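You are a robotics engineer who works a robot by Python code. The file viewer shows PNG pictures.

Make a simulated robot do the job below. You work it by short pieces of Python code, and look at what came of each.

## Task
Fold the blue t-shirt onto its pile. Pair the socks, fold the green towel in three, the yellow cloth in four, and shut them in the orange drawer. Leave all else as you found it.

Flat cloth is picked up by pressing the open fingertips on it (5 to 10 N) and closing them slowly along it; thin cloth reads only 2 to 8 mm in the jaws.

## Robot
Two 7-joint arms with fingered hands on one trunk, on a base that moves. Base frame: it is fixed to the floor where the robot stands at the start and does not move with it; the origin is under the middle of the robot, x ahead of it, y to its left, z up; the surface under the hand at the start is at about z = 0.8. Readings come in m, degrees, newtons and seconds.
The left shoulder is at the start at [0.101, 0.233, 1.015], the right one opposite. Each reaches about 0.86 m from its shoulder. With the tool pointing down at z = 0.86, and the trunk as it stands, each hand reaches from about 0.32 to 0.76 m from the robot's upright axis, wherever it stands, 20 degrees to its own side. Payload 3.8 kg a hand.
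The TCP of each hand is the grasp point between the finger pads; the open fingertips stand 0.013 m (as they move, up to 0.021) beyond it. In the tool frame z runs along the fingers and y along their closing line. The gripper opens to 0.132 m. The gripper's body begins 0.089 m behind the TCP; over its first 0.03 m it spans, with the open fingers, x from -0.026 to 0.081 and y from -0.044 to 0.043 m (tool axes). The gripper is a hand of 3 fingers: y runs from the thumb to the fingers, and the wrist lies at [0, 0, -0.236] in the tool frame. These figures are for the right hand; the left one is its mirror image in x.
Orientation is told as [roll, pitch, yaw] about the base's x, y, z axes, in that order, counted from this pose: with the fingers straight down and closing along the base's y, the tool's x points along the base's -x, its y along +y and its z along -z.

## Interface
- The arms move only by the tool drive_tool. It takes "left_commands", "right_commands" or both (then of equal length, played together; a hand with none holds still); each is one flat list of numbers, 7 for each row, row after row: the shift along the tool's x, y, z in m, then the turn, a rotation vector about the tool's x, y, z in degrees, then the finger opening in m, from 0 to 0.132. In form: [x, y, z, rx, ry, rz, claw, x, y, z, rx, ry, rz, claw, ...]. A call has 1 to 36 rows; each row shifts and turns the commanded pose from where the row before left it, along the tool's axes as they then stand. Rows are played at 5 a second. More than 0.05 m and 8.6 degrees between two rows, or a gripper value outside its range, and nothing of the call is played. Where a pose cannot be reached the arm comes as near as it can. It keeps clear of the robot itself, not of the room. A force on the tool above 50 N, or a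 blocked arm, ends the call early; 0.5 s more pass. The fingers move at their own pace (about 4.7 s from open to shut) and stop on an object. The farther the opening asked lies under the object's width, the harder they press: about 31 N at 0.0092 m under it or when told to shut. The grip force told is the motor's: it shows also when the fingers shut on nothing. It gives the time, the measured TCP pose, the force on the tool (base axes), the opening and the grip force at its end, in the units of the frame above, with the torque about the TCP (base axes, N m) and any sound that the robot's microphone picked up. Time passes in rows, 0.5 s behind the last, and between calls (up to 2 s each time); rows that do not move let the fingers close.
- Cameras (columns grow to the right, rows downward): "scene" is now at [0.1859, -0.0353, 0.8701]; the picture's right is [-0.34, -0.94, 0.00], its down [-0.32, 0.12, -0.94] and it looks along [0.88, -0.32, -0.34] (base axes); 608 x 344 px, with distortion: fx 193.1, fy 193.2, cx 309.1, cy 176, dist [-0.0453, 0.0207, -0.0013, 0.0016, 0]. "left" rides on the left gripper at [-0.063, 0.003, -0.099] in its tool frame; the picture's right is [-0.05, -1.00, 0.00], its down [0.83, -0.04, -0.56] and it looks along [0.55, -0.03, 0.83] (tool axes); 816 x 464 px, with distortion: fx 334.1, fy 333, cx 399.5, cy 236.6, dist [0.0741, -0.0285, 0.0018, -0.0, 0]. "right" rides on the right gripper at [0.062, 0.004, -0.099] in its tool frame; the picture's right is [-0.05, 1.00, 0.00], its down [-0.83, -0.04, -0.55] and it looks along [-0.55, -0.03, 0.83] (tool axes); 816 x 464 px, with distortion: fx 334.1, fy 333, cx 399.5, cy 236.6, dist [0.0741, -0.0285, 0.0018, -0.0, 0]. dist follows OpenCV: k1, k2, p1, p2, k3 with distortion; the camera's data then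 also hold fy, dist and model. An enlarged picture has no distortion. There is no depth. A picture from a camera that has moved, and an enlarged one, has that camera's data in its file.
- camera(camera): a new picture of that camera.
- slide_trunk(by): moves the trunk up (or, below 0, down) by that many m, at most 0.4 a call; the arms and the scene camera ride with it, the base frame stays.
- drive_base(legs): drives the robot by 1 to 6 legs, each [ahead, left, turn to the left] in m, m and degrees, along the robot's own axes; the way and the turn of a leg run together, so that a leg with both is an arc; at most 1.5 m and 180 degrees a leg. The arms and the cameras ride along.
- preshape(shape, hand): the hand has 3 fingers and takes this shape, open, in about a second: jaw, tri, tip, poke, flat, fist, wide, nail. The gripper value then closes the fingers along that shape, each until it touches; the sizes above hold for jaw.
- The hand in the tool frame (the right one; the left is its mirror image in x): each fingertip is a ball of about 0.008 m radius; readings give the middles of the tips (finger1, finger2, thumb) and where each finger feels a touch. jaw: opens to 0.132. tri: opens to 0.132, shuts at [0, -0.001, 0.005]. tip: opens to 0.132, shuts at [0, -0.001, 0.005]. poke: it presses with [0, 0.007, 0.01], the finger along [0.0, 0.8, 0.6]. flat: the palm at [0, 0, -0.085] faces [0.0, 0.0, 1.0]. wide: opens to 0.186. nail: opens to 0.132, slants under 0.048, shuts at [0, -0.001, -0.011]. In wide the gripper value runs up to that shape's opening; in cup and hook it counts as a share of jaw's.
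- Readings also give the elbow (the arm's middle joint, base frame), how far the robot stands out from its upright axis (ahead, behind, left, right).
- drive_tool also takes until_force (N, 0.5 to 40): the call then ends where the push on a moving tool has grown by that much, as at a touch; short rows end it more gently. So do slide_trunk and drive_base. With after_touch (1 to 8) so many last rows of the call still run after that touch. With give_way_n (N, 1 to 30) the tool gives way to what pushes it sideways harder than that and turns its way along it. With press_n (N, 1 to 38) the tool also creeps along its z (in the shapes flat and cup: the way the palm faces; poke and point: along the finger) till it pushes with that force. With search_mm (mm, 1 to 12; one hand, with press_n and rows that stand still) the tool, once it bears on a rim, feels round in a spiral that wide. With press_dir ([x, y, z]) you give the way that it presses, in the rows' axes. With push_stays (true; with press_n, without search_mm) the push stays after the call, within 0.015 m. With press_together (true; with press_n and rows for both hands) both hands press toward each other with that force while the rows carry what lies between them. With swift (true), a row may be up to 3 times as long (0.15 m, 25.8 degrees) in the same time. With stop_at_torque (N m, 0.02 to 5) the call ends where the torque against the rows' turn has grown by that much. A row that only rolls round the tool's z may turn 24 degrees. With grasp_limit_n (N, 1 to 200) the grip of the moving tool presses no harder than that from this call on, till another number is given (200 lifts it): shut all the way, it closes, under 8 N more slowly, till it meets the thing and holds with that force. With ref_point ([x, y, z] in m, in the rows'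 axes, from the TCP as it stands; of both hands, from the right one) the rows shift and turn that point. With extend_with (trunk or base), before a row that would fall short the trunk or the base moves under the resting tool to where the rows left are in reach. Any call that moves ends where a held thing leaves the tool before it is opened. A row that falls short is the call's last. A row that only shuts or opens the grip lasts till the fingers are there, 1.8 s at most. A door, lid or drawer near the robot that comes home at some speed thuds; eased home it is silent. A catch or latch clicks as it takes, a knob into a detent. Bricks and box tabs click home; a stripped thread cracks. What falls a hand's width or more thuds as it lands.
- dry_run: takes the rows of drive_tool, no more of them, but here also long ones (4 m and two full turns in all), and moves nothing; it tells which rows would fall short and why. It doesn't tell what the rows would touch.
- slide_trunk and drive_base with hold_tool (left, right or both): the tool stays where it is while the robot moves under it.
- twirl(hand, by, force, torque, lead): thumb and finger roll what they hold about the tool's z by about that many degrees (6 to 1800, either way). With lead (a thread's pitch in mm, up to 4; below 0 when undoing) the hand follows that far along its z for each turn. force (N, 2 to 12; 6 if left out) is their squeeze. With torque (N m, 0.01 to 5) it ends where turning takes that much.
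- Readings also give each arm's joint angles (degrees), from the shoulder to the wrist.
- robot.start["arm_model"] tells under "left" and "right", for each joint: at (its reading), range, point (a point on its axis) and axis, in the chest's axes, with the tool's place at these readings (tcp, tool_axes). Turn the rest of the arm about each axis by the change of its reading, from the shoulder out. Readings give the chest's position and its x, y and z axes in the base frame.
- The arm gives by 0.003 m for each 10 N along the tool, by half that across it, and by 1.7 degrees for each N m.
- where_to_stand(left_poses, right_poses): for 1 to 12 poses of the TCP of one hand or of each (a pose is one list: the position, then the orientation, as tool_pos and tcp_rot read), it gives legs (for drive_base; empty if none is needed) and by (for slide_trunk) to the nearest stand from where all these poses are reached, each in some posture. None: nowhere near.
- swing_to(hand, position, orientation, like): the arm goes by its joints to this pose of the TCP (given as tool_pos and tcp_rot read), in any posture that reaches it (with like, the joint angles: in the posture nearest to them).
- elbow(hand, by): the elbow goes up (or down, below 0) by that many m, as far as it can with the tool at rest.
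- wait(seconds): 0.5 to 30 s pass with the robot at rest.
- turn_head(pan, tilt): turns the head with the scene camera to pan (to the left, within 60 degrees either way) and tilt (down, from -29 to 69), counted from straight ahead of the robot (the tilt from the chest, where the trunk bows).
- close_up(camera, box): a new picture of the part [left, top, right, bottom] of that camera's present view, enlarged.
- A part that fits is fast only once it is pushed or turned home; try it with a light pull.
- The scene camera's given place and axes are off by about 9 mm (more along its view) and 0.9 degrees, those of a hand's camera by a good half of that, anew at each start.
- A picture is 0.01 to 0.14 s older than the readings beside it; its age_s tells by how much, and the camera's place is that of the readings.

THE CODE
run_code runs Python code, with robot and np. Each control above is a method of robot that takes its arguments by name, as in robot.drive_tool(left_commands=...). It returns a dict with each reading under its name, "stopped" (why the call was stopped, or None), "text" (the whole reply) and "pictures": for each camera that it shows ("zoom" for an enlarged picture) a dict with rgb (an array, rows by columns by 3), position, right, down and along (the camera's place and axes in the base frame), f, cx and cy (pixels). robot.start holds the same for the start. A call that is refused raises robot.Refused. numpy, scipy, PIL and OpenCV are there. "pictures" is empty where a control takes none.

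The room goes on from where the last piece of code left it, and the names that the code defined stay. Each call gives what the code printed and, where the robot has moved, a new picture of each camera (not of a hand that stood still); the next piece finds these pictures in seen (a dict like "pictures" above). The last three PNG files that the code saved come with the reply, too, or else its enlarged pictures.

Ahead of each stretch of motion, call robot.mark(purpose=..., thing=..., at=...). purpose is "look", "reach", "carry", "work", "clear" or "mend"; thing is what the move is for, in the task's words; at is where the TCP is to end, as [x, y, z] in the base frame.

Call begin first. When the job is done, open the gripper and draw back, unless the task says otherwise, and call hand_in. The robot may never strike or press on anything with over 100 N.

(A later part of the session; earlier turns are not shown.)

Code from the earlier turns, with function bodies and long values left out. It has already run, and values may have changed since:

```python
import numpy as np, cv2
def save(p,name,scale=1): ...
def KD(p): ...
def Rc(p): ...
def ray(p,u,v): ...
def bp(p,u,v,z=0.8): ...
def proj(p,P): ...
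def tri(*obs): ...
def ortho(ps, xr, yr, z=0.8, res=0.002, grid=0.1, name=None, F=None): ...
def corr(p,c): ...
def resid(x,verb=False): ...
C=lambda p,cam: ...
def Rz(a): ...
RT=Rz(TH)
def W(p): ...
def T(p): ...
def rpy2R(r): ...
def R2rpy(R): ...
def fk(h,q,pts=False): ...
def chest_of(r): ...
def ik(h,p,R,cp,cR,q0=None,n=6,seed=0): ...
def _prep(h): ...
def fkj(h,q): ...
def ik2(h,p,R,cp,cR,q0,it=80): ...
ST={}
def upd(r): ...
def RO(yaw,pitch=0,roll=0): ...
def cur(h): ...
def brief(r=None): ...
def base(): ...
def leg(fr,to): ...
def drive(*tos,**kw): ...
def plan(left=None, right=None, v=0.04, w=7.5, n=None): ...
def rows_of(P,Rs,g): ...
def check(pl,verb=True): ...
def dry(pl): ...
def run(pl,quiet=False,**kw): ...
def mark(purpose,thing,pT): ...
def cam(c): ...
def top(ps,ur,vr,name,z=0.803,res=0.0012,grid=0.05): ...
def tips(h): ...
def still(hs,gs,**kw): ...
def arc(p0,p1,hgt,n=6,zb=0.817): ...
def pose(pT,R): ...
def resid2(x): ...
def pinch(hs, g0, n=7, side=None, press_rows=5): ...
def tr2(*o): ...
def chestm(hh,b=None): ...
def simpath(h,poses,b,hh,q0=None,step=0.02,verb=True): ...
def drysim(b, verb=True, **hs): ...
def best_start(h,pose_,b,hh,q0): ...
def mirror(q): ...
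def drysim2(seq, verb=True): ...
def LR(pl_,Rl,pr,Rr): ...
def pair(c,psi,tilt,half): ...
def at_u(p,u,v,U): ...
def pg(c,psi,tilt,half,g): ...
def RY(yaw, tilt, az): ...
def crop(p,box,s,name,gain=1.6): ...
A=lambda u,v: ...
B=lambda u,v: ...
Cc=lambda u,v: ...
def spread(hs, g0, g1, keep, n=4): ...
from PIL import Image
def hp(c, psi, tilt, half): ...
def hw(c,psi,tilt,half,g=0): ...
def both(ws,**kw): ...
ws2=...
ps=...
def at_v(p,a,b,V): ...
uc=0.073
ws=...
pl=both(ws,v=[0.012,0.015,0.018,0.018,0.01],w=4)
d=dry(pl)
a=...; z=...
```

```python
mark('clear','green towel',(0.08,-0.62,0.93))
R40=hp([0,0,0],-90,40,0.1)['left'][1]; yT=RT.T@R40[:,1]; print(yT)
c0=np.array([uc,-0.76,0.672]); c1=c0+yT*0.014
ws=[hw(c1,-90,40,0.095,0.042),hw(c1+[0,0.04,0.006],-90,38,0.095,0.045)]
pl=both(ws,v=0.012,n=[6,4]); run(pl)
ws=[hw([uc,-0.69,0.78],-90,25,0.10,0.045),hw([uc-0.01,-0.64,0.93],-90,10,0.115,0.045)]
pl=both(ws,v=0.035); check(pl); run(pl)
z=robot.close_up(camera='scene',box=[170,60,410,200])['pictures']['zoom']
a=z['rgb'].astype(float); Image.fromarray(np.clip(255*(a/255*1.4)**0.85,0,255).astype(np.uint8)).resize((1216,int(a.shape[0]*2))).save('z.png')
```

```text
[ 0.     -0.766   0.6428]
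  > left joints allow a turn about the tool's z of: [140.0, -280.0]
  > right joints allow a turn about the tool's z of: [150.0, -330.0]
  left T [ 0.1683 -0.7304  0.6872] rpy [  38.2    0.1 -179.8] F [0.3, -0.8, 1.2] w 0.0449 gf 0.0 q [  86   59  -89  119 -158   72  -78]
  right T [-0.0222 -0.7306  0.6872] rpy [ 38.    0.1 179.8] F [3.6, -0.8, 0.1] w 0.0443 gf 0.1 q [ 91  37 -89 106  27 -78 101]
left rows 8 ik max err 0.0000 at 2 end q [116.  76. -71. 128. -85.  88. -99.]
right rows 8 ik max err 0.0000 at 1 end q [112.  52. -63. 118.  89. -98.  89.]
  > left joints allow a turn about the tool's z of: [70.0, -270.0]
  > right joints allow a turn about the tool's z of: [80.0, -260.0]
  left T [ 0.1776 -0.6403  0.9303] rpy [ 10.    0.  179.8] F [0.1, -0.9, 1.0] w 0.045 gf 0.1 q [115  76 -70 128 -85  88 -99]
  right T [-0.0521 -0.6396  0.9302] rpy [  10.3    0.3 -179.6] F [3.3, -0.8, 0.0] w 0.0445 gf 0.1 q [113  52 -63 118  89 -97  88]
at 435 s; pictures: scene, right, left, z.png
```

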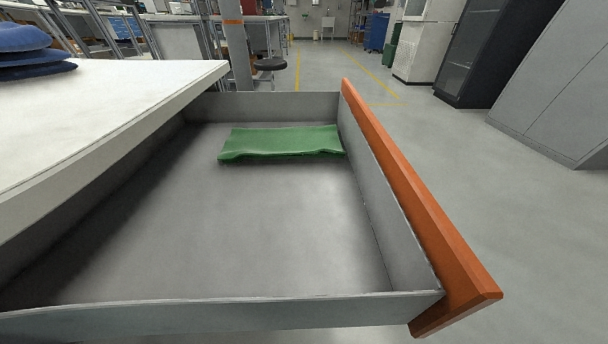

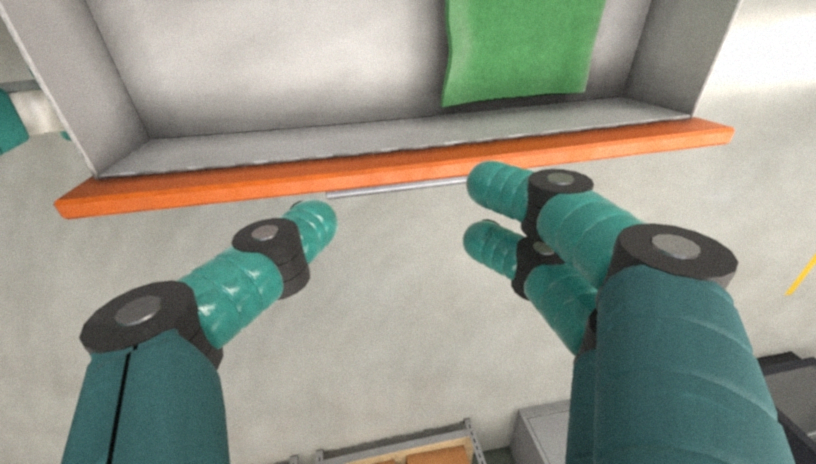

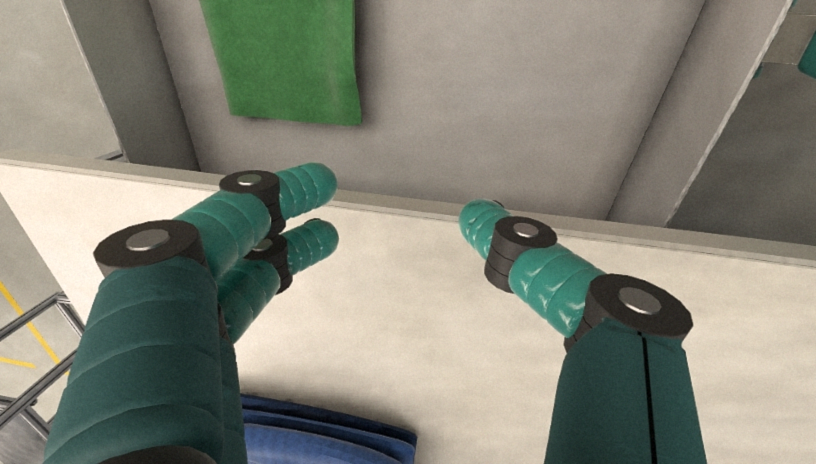

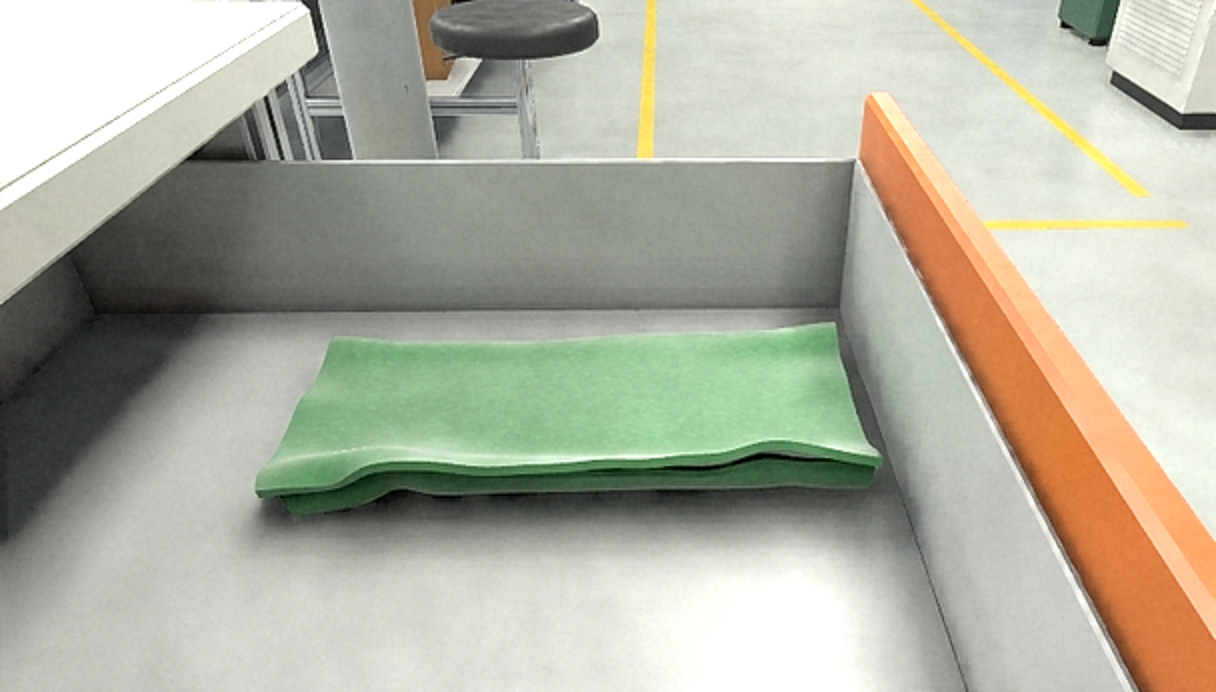

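```python
ps=cam('scene'); pl_=cam('left'); pr_=cam('right')
print('near-left',tr2((ps,218,158.5),(pl_,361,125)),'far-left',tr2((ps,232,128),(pl_,231,114)))
print('near-right',tr2((ps,346.5,153),(pr_,443,106)),'far-right',tr2((ps,337,124.5),(pr_,585,92)))
top([pl_,pr_],(-0.15,0.3),(-1.0,-0.38),'t1',z=0.655,res=0.0008)
print(ST['trunk travel left (down, up)'],ST['chest position'])
```

```text
near-left (array([ 0.214, -0.728,  0.66 ]), array([0.005, 0.005])) far-left (array([ 0.223, -0.884,  0.656]), array([0.002, 0.002]))
near-right (array([-0.074, -0.726,  0.671]), array([0.001, 0.001])) far-right (array([-0.078, -0.89 ,  0.66 ]), array([0., 0.]))
[-0.379, 0.103] [-0.0347, -0.2348, 1.0777]
at 435 s; pictures: t1.png
```

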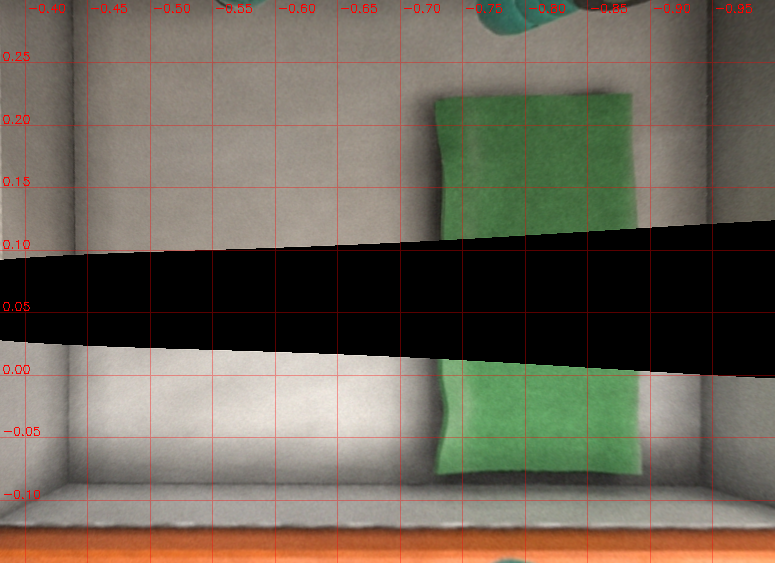

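```python
mark('reach','yellow cloth',(0.385,0.52,0.83))
r=drive([-0.06,0.09,-46],[-0.03,0.39,0])
r=upd(robot.turn_head(pan=0,tilt=25))
ps=cam('scene'); pl_=cam('left'); pr_=cam('right')
Image.fromarray(ps['rgb']).resize((1216,688)).save('s.png')
```

```text
base [-0.03   0.388 -0.4  ]
  left T [0.4066 0.5565 0.9295] rpy [ 10.    0.1 -88.5] F [0.8, 0.4, 1.2] w 0.045 gf 0.0 q [115  76 -70 128 -85  88 -99]
  right T [0.4129 0.3265 0.9299] rpy [ 10.2   0.1 -88. ] F [0.6, 3.7, 0.2] w 0.0445 gf 0.0 q [113  52 -63 118  89 -97  88]
at 441 s; pictures: scene, right, left, s.png
```

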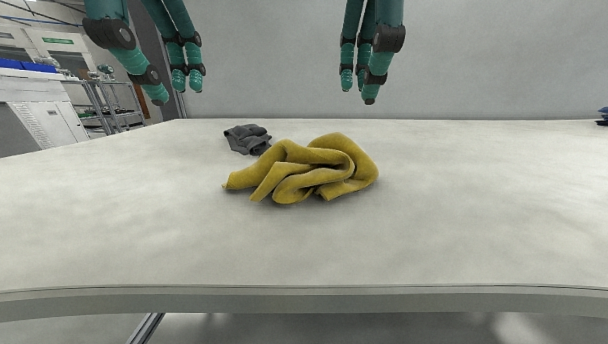

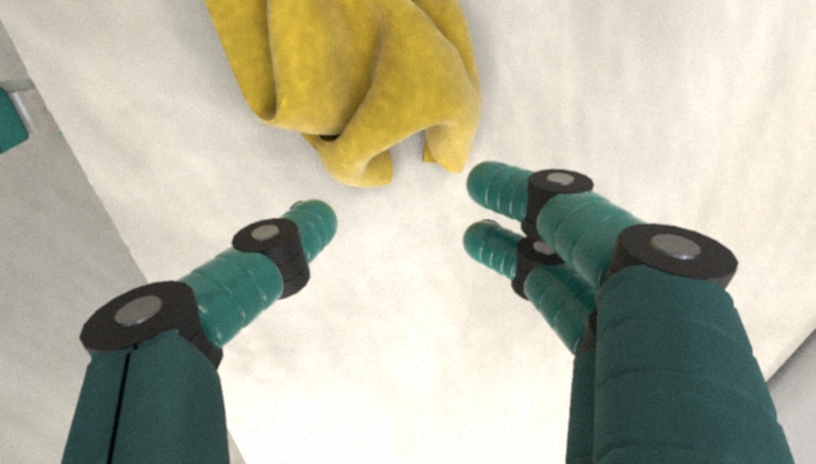

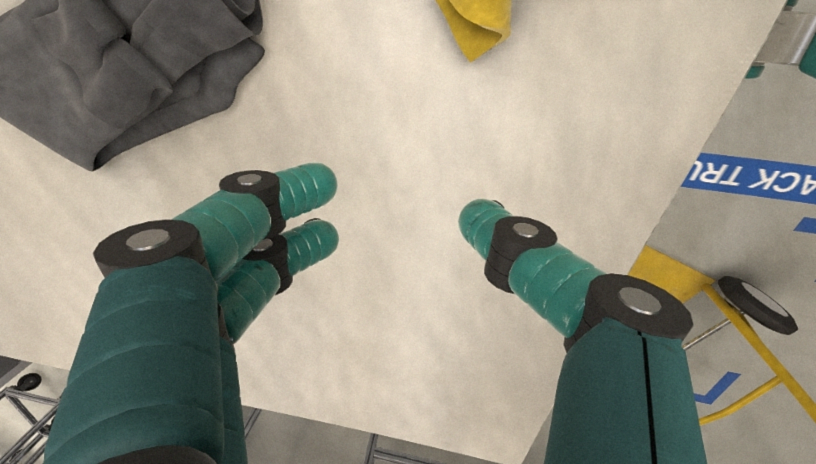

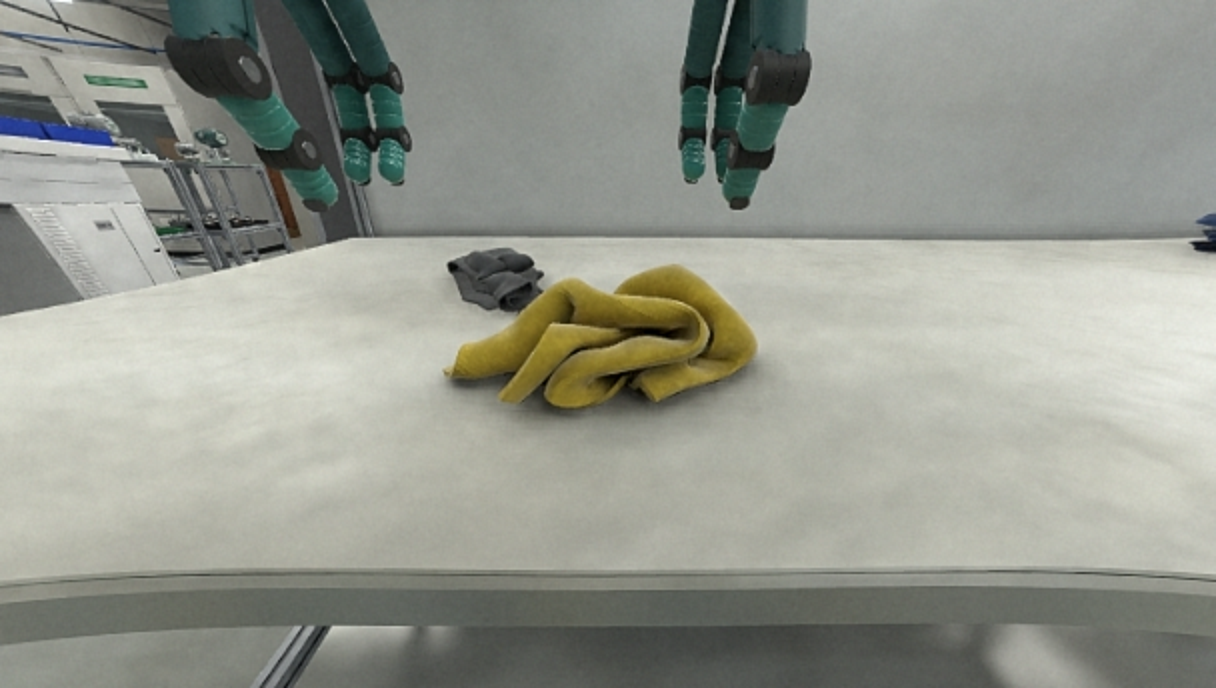

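```python
def zoom(camera,box,name,gain=1.3,s=2):
    z=C(robot.close_up(camera=camera,box=box)['pictures']['zoom'],camera) if False else robot.close_up(camera=camera,box=box)['pictures']['zoom']
    a=z['rgb'].astype(float); Image.fromarray(np.clip(255*(a/255*gain)**0.85,0,255).astype(np.uint8)).resize((int(a.shape[1]*s),int(a.shape[0]*s)),Image.BICUBIC).save(name+'.png'); return z
z1=zoom('scene',[210,115,390,217],'z1')
z2=zoom('right',[180,0,520,200],'z2',gain=1.0,s=1.5)
z3=zoom('left',[380,0,560,100],'z3',gain=1.2,s=1)
print(T(ps['position']))
```

```text
[0.1568 0.3948 0.9277]
at 441 s; pictures: z1.png, z2.png, z3.png
```

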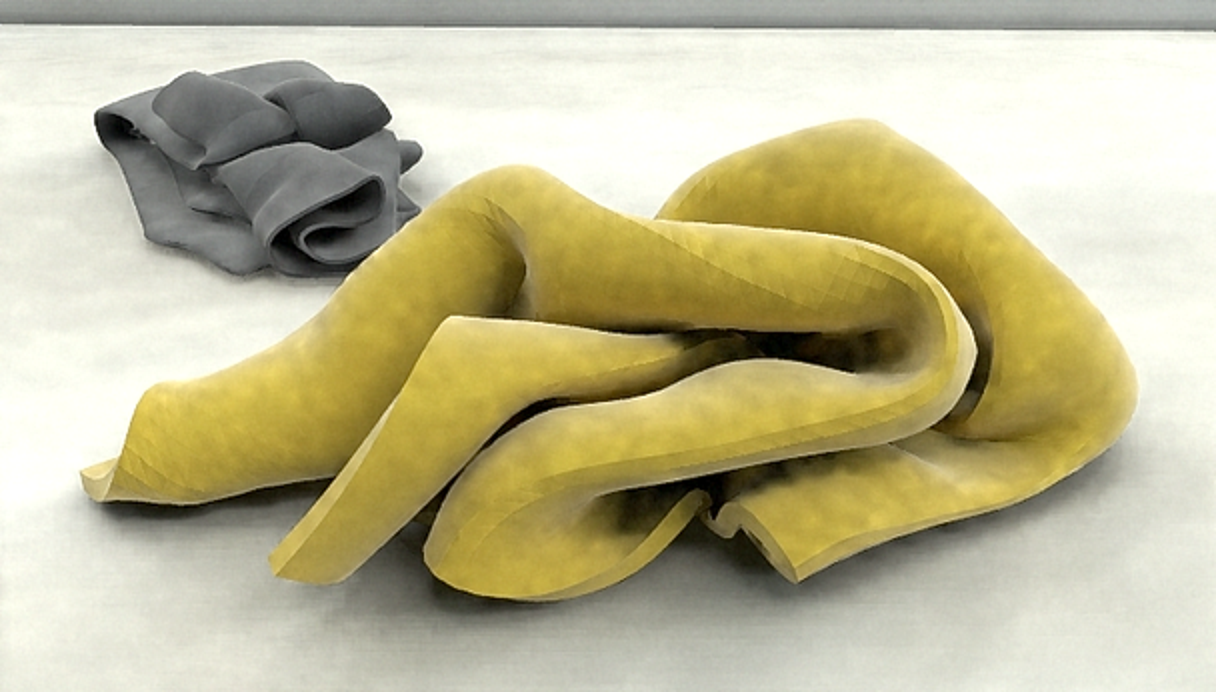

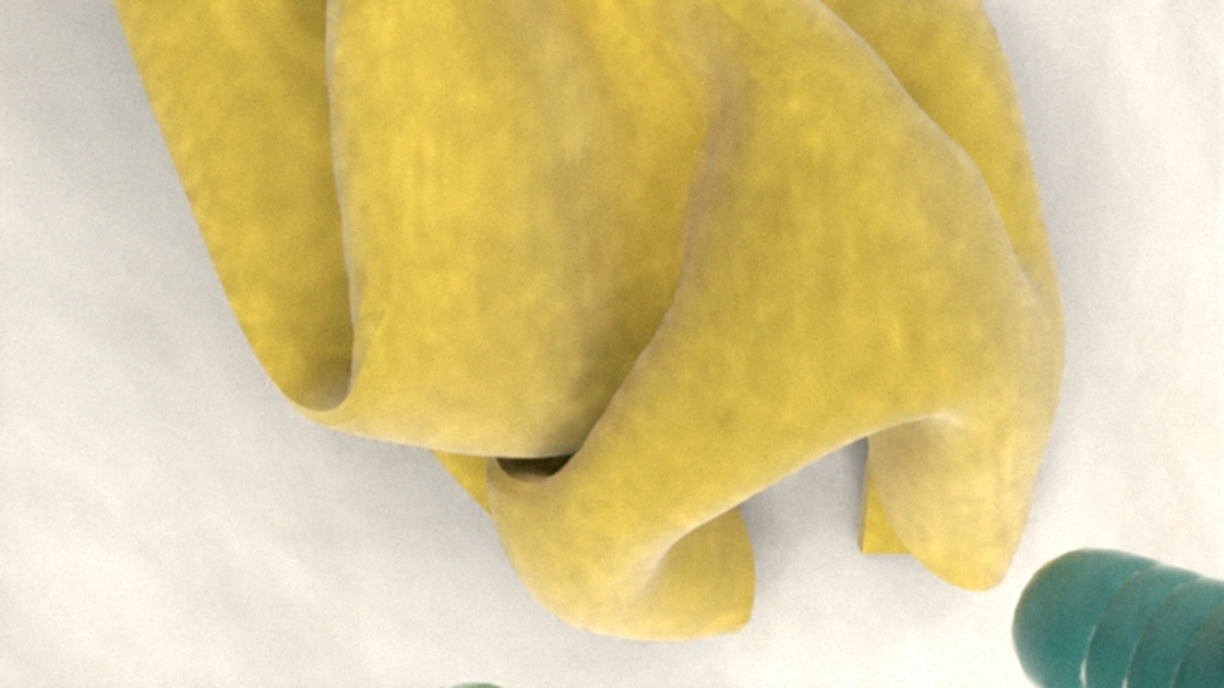

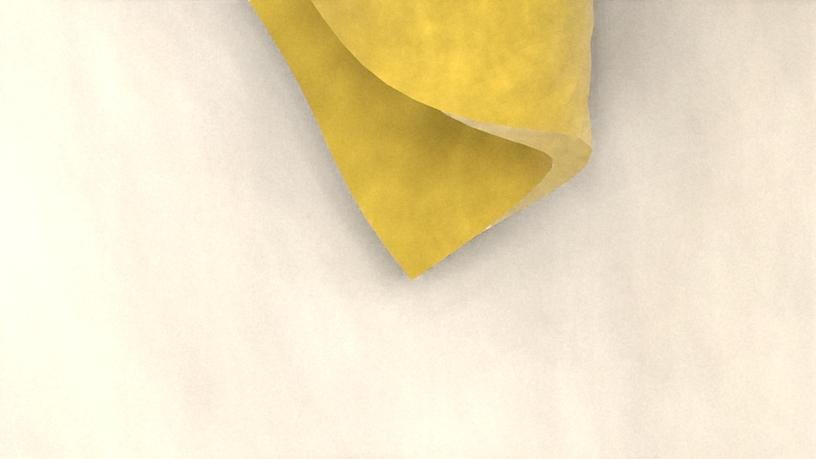

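```python
pl=plan(left=[((0.395,0.51,0.95),RO(80),0.05)],right=[((0.385,0.265,0.95),RO(80),0.05)],v=0.03,w=8.4)
check(pl); d=dry(pl)
if 'every row' in d['text']:
    run(pl)
    ps=cam('scene'); pl_=cam('left'); pr_=cam('right')
```

```text
left rows 21 ik max err 0.0000 at 0 end q [125.  68. -78. 118. -72.  88.  69.]
right rows 21 ik max err 0.0003 at 21 end q [ 107.   60.  -53.  119.  101. -104.  -86.]
DRY every row is in reach
left fingertips at the last pose, as now bent (base frame): [[0.478, 0.43, 0.945], [0.467, 0.408, 0.945], [0.529, 0.395, 0.946]]
right fingertips at the last pose, as now bent (base frame): [[0.403, 0.171, 0.945], [0.412, 0.194, 0.945], [0.464, 0.159, 0.946]]
  > left joints allow a turn about the tool's z of: [240.0, -110.0]
  > right joints allow a turn about the tool's z of: [260.0, -80.0]
  left T [0.3951 0.5095 0.9503] rpy [-0.2  0.2 80. ] F [0.6, -0.3, 0.4] w 0.0497 gf 0.1 q [126  68 -79 118 -72  88  69]
  right T [0.3847 0.2646 0.9505] rpy [-0.2  0.1 80. ] F [0.0, -1.5, -0.4] w 0.049 gf 0.2 q [ 109   61  -56  119  102 -102  -86]
at 446 s; pictures: scene, right, left
```

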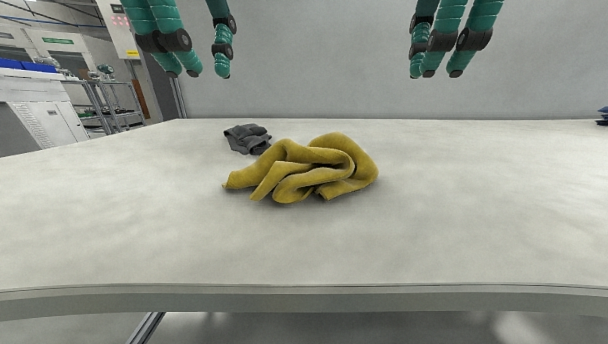

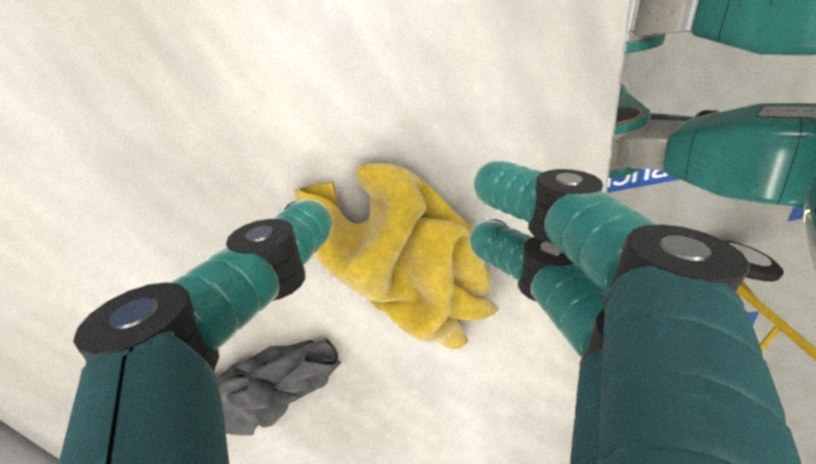

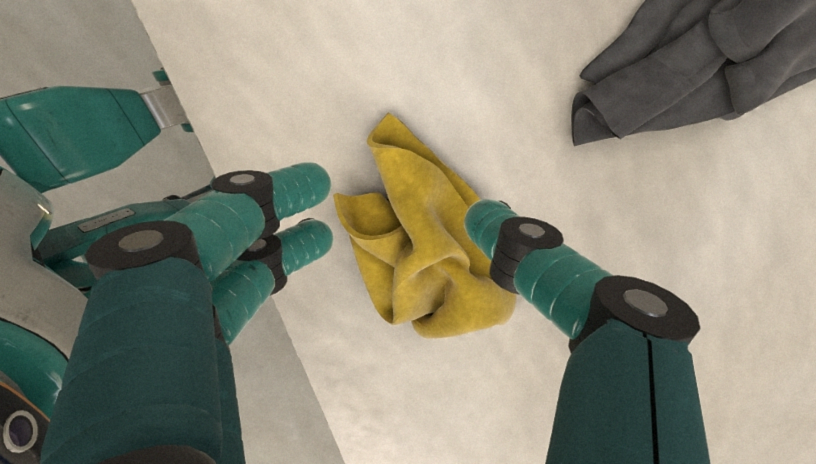

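```python
zl=zoom('left',[240,100,640,345],'z1',gain=1.25,s=1.6)
zr=zoom('right',[230,150,570,355],'z2',gain=1.0,s=1.6)
zl2=zoom('left',[310,105,500,265],'z3',gain=1.3,s=1.6)
```

```text
at 446 s; pictures: z1.png, z2.png, z3.png
```

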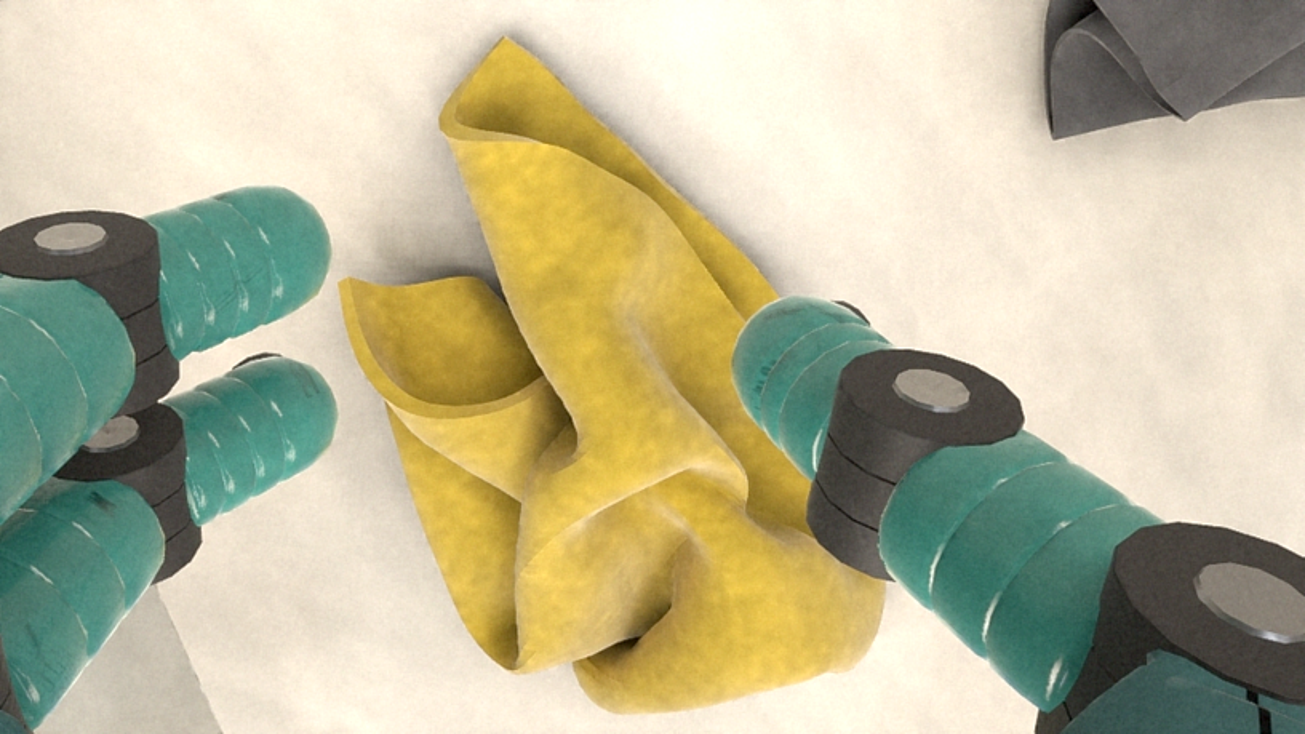

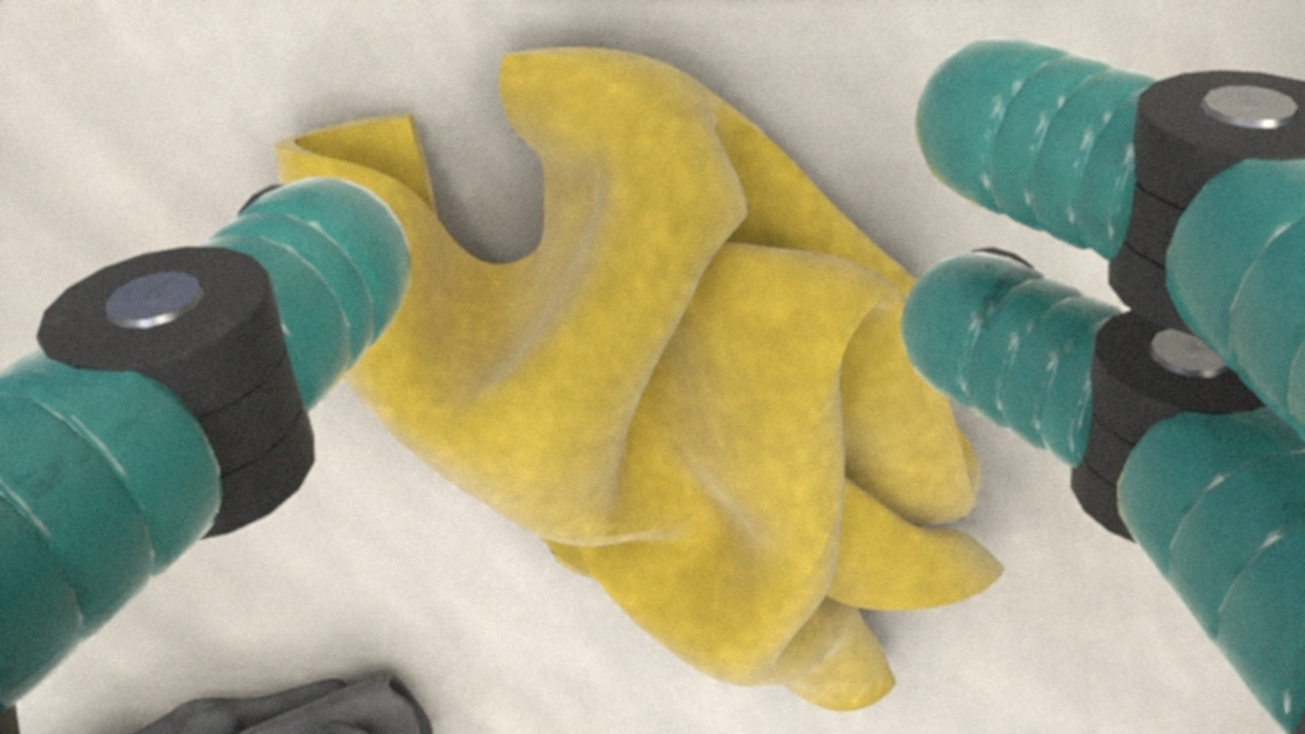

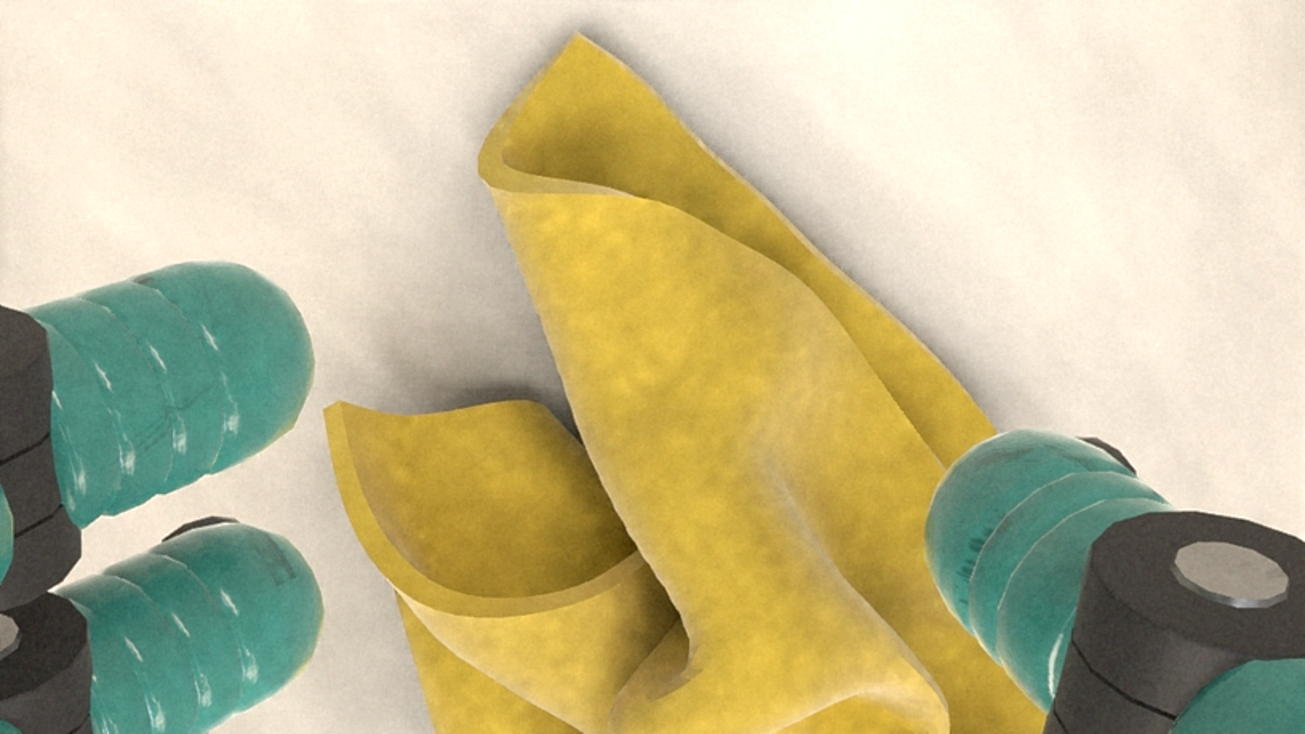

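```python
def zp_(z,camera,s):
    p=C(z,camera); return p
Z1=C(z1,'scene'); ZL=C(zl,'left'); ZR=C(zr,'right'); ZL2=C(zl2,'left')
print('A',tr2((Z1,82/2,470/2),(ZL,505/1.6,37/1.6)))
print('A curl',tr2((Z1,150/2,388/2),(ZL,452/1.6,135/1.6)))
print('B',tr2((Z1,270/2,568/2),(ZL,345/1.6,280/1.6),(ZR,1002/1.6,568/1.6)))
print('B top',tr2((Z1,450/2,318/2),(ZL,450/1.6,412/1.6)))
print('ridge',tr2((Z1,510/2,168/2),(ZL,640/1.6,330/1.6)))
print('C',T(bp(Z1,797/2,580/2,0.804)).round(3),'D',T(bp(ZR,410/1.6,118/1.6,0.806)).round(3))
top([ZL],(0.28,0.52),(0.3,0.58),'t1',z=0.812,res=0.0003,grid=0.02)
```

```text
A (array([0.391, 0.513, 0.804]), array([0.001, 0.001]))
A curl (array([0.379, 0.495, 0.826]), array([0.005, 0.005]))
B (array([0.338, 0.459, 0.814]), array([0.001, 0.003, 0.004]))
B top (array([0.368, 0.433, 0.845]), array([0.003, 0.003]))
ridge (array([0.419, 0.439, 0.851]), array([0.016, 0.016]))
C [0.351 0.369 0.804] D [0.45  0.302 0.806]
at 446 s; pictures: t1.png
```

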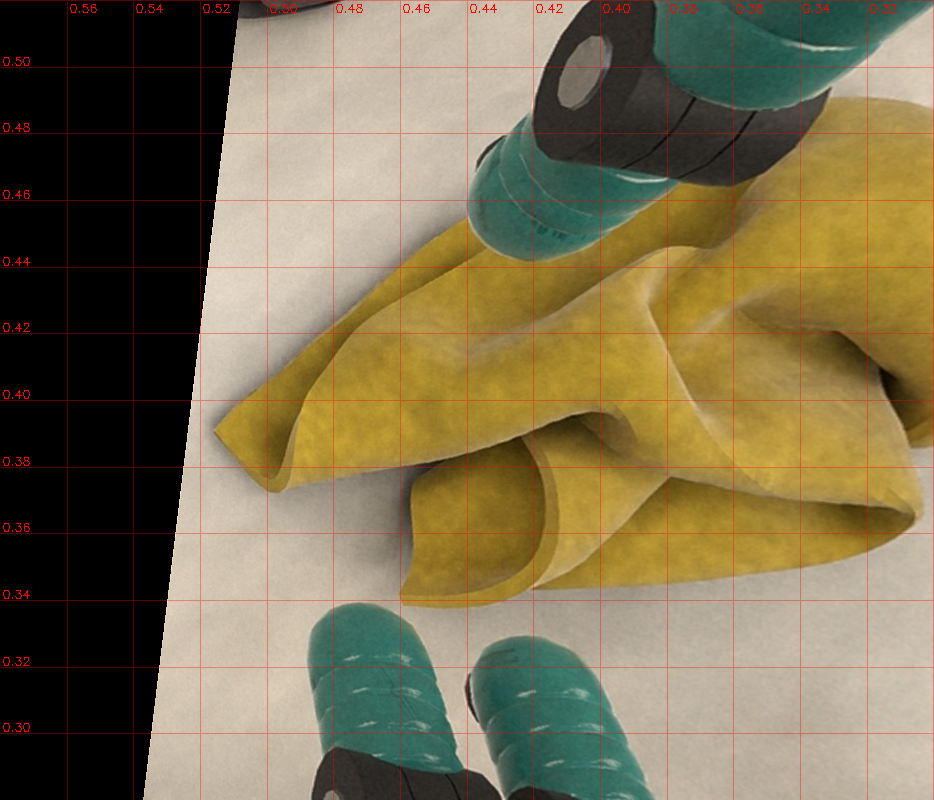

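```python
mark('reach','yellow cloth',(0.394,0.493,0.82))
pl=plan(left=[((0.394,0.495,0.87),RO(100),0.052),((0.394,0.494,0.826),RO(102),0.052)],v=[0.03,0.014])
check(pl); run(pl); print(tips('left').round(3))
```

```text
left rows 7 ik max err 0.0002 at 6 end q [116.  61. -88. 120. -87.  76.  96.]
  > left joints allow a turn about the tool's z of: [260.0, -70.0]
  left T [0.3936 0.4947 0.826 ] rpy [  0.1  -0.3 102.1] F [0.3, -0.1, 0.9] w 0.0517 gf 0.0 q [116  61 -88 120 -87  77  96]
  right T [0.3849 0.265  0.95  ] rpy [-0.2  0.1 79.8] F [-0.2, -1.0, -0.3] w 0.049 gf 0.0 q [ 109   61  -56  119  102 -102  -86]
[[0.358 0.499 0.821]
 [0.364 0.476 0.821]
 [0.427 0.502 0.822]]
at 448 s; pictures: scene, left
```

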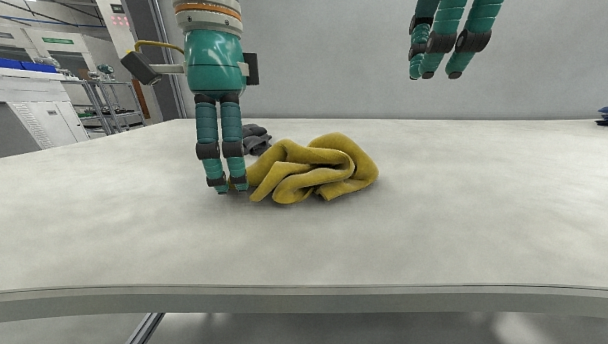

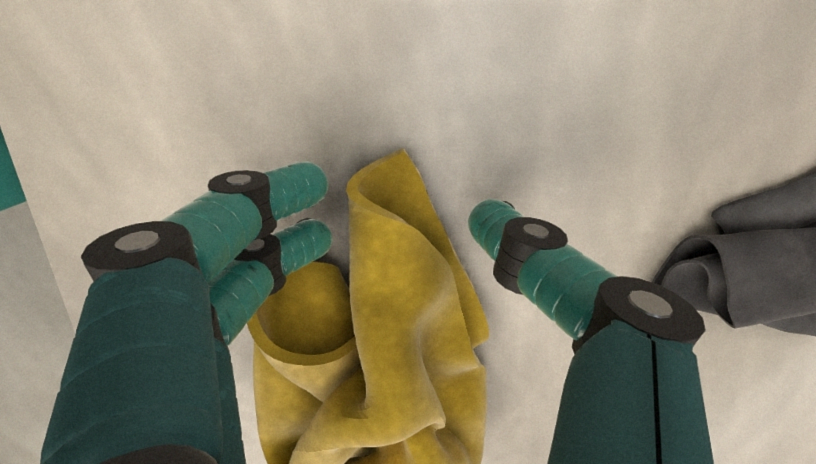

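```python
r=pinch(['left'],0.052,n=6,press_rows=5)
w=ST['left_gripper_width']
if w>0.003:
    mark('reach','yellow cloth',(0.347,0.445,0.825))
    pl=plan(left=[((0.396,0.505,0.85),RY(102,12,-80),0),((0.40,0.525,0.875),RY(102,28,-80),0)],
            right=[((0.37,0.34,0.94),RO(82),0.04),((0.35,0.42,0.905),RO(85),0.032)],v=[0.025,0.025],w=5)
    check(pl); d=dry(pl)
    if 'every row' in d['text']: run(pl)
```

```text
pressed [('left', array([0.394 , 0.4944, 0.8181]), [0.5, -0.7, 0.6])] None
  > left joints allow a turn about the tool's z of: [260.0, -70.0]
  left T [0.3934 0.4943 0.8149] rpy [  0.   -0.2 102.1] F [-0.3, 1.0, 8.2] w 0.0081 gf 30.7 q [114  61 -88 120 -89  76  96]
  right T [0.3847 0.265  0.9502] rpy [-0.2  0.1 79.8] F [0.0, -2.0, -0.5] w 0.049 gf 0.1 q [ 109   61  -56  119  102 -102  -86]
left rows 8 ik max err 0.0001 at 8 end q [105.  87. -79. 128. -77.  53.  74.]
right rows 8 ik max err 0.0000 at 8 end q [114.  34. -65. 110.  94. -98. -75.]
DRY every row is in reach
left fingertips at the last pose, as now bent (base frame): [[0.503, 0.43, 0.864], [0.5, 0.409, 0.876], [0.516, 0.42, 0.871]]
right fingertips at the last pose, as now bent (base frame): [[0.401, 0.328, 0.9], [0.409, 0.351, 0.9], [0.468, 0.319, 0.901]]
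  > left joints allow a turn about the tool's z of: [240.0, -100.0]
  > right joints allow a turn about the tool's z of: [250.0, -90.0]
  left T [0.4011 0.5256 0.8725] rpy [  1.1  27.9 102. ] F [0.6, -0.3, 0.5] w 0.0075 gf 30.9 q [104  87 -78 128 -77  53  73]
  right T [0.3498 0.4199 0.9052] rpy [ 0.2 -0.2 85.2] F [-0.2, -2.2, -0.7] w 0.0299 gf 0.0 q [114  34 -65 110  94 -98 -75]
at 455 s; pictures: scene, right, left
```

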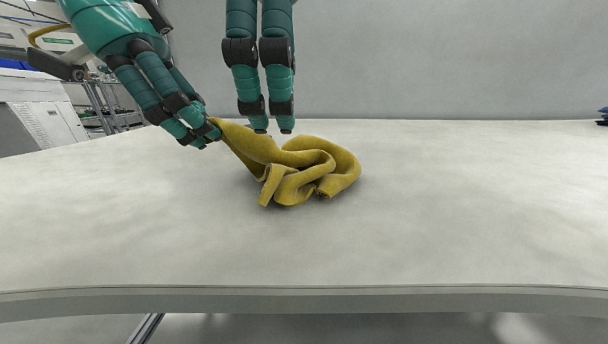

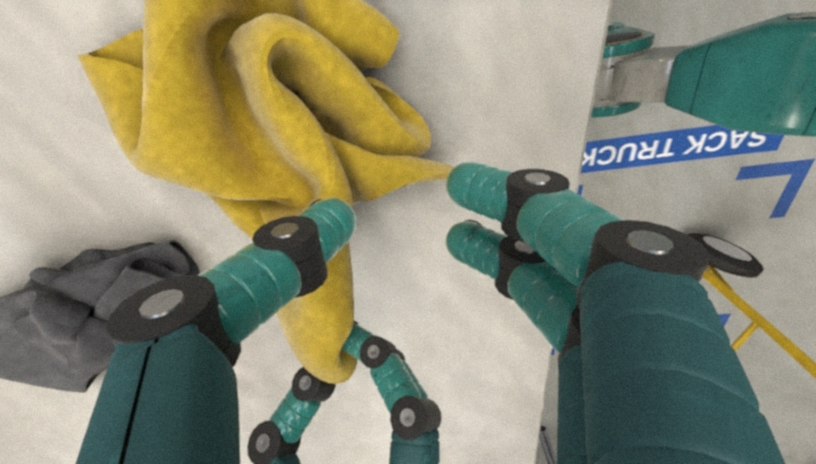

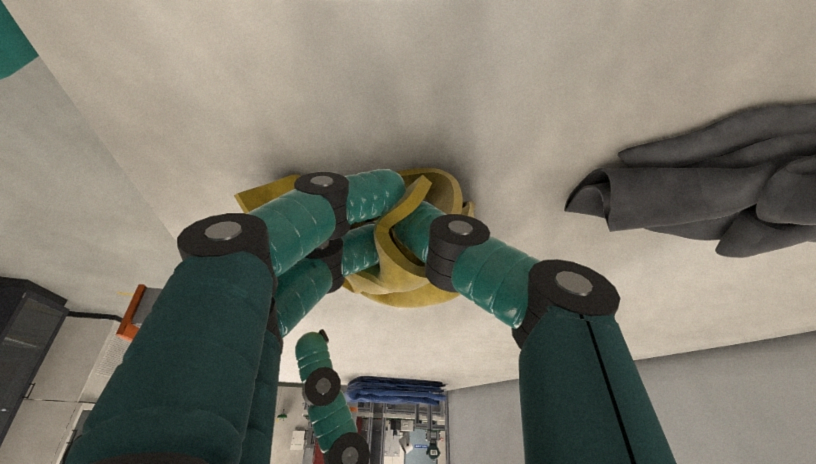

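```python
z1=zoom('scene',[210,110,390,217],'z1'); Z1=C(z1,'scene')
zr=zoom('right',[280,90,520,230],'z2',gain=1.0,s=1.5); ZR=C(zr,'right')
zl=zoom('left',[220,140,500,320],'z3',gain=1.2,s=1.5); ZL=C(zl,'left')
```

```text
at 455 s; pictures: z1.png, z2.png, z3.png
```

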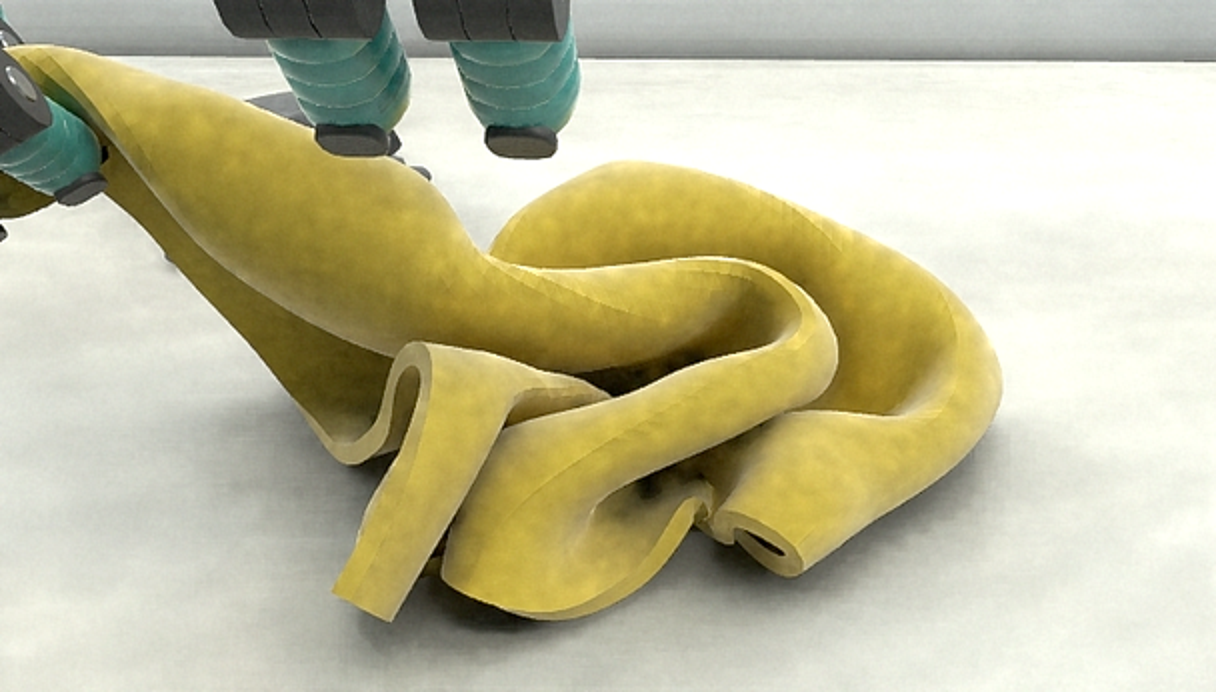

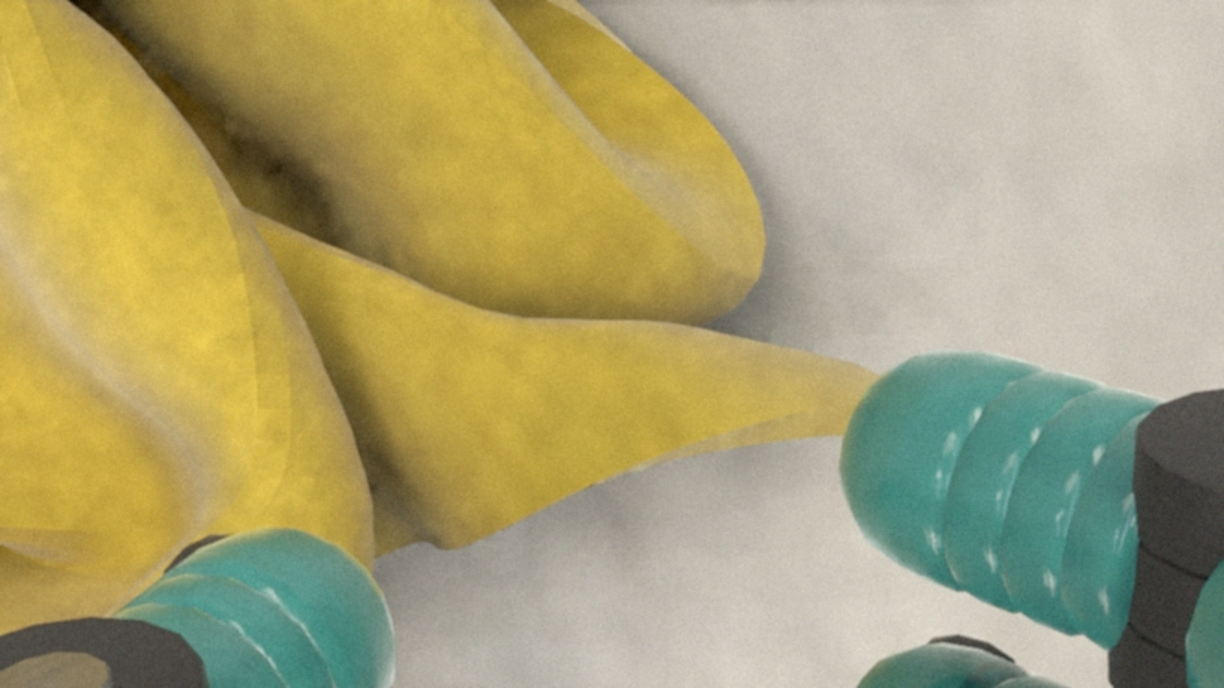

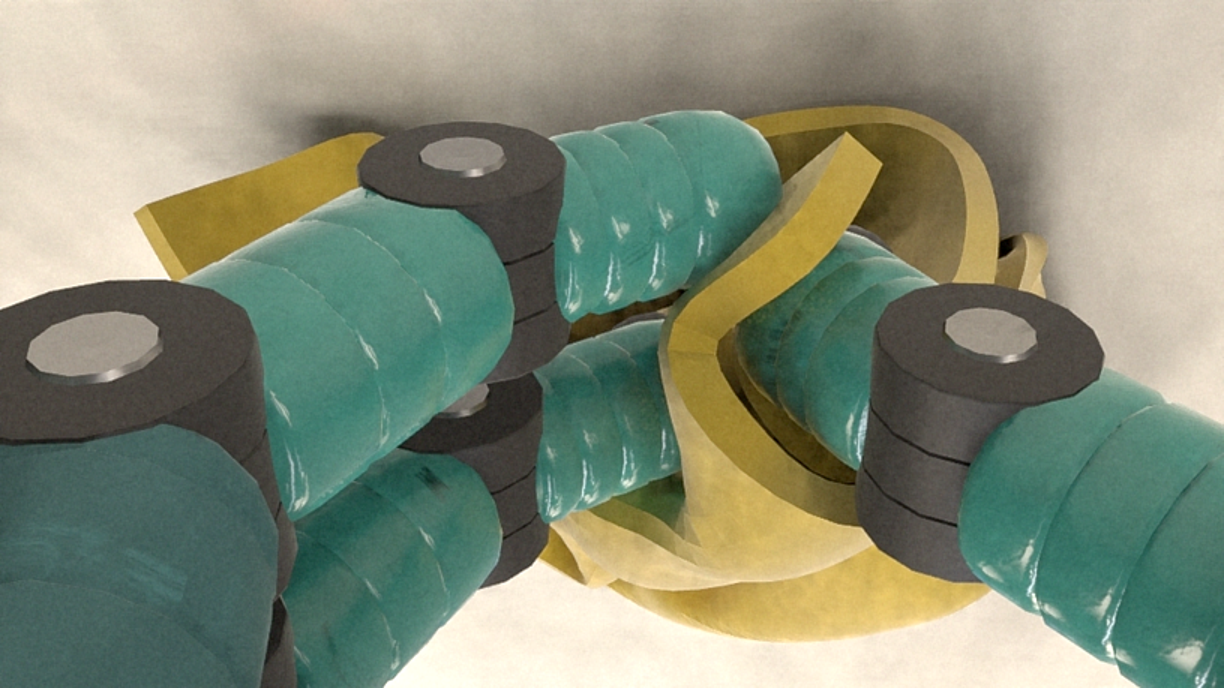

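```python
print('B',tr2((Z1,335/2,595/2),(ZL,137/1.5,213/1.5)))
print('B lowedge',tr2((Z1,390/2,620/2),(ZL,330/1.5,142/1.5)))
print('B top',tr2((Z1,415/2,343/2),(ZR,445/1.5,547/1.5)))
print('S nose',tr2((Z1,447/2,580/2),(ZR,745/1.5,295/1.5)), T(bp(Z1,540/2,620/2,0.806)).round(3))
print('edge mid',tr2((Z1,385/2,505/2),(ZR,720/1.5,440/1.5)))
pr_=cam('right'); top([pr_],(0.28,0.46),(0.34,0.54),'t1',z=0.82,res=0.00025,grid=0.02)
```

```text
B (array([0.322, 0.444, 0.821]), array([0., 0.]))
B lowedge (array([0.346, 0.442, 0.8  ]), array([0., 0.]))
B top (array([0.37 , 0.44 , 0.845]), array([0.001, 0.001]))
S nose (array([0.335, 0.429, 0.815]), array([0., 0.])) [0.337 0.414 0.806]
edge mid (array([0.34 , 0.44 , 0.827]), array([0.001, 0.001]))
at 455 s; pictures: t1.png
```

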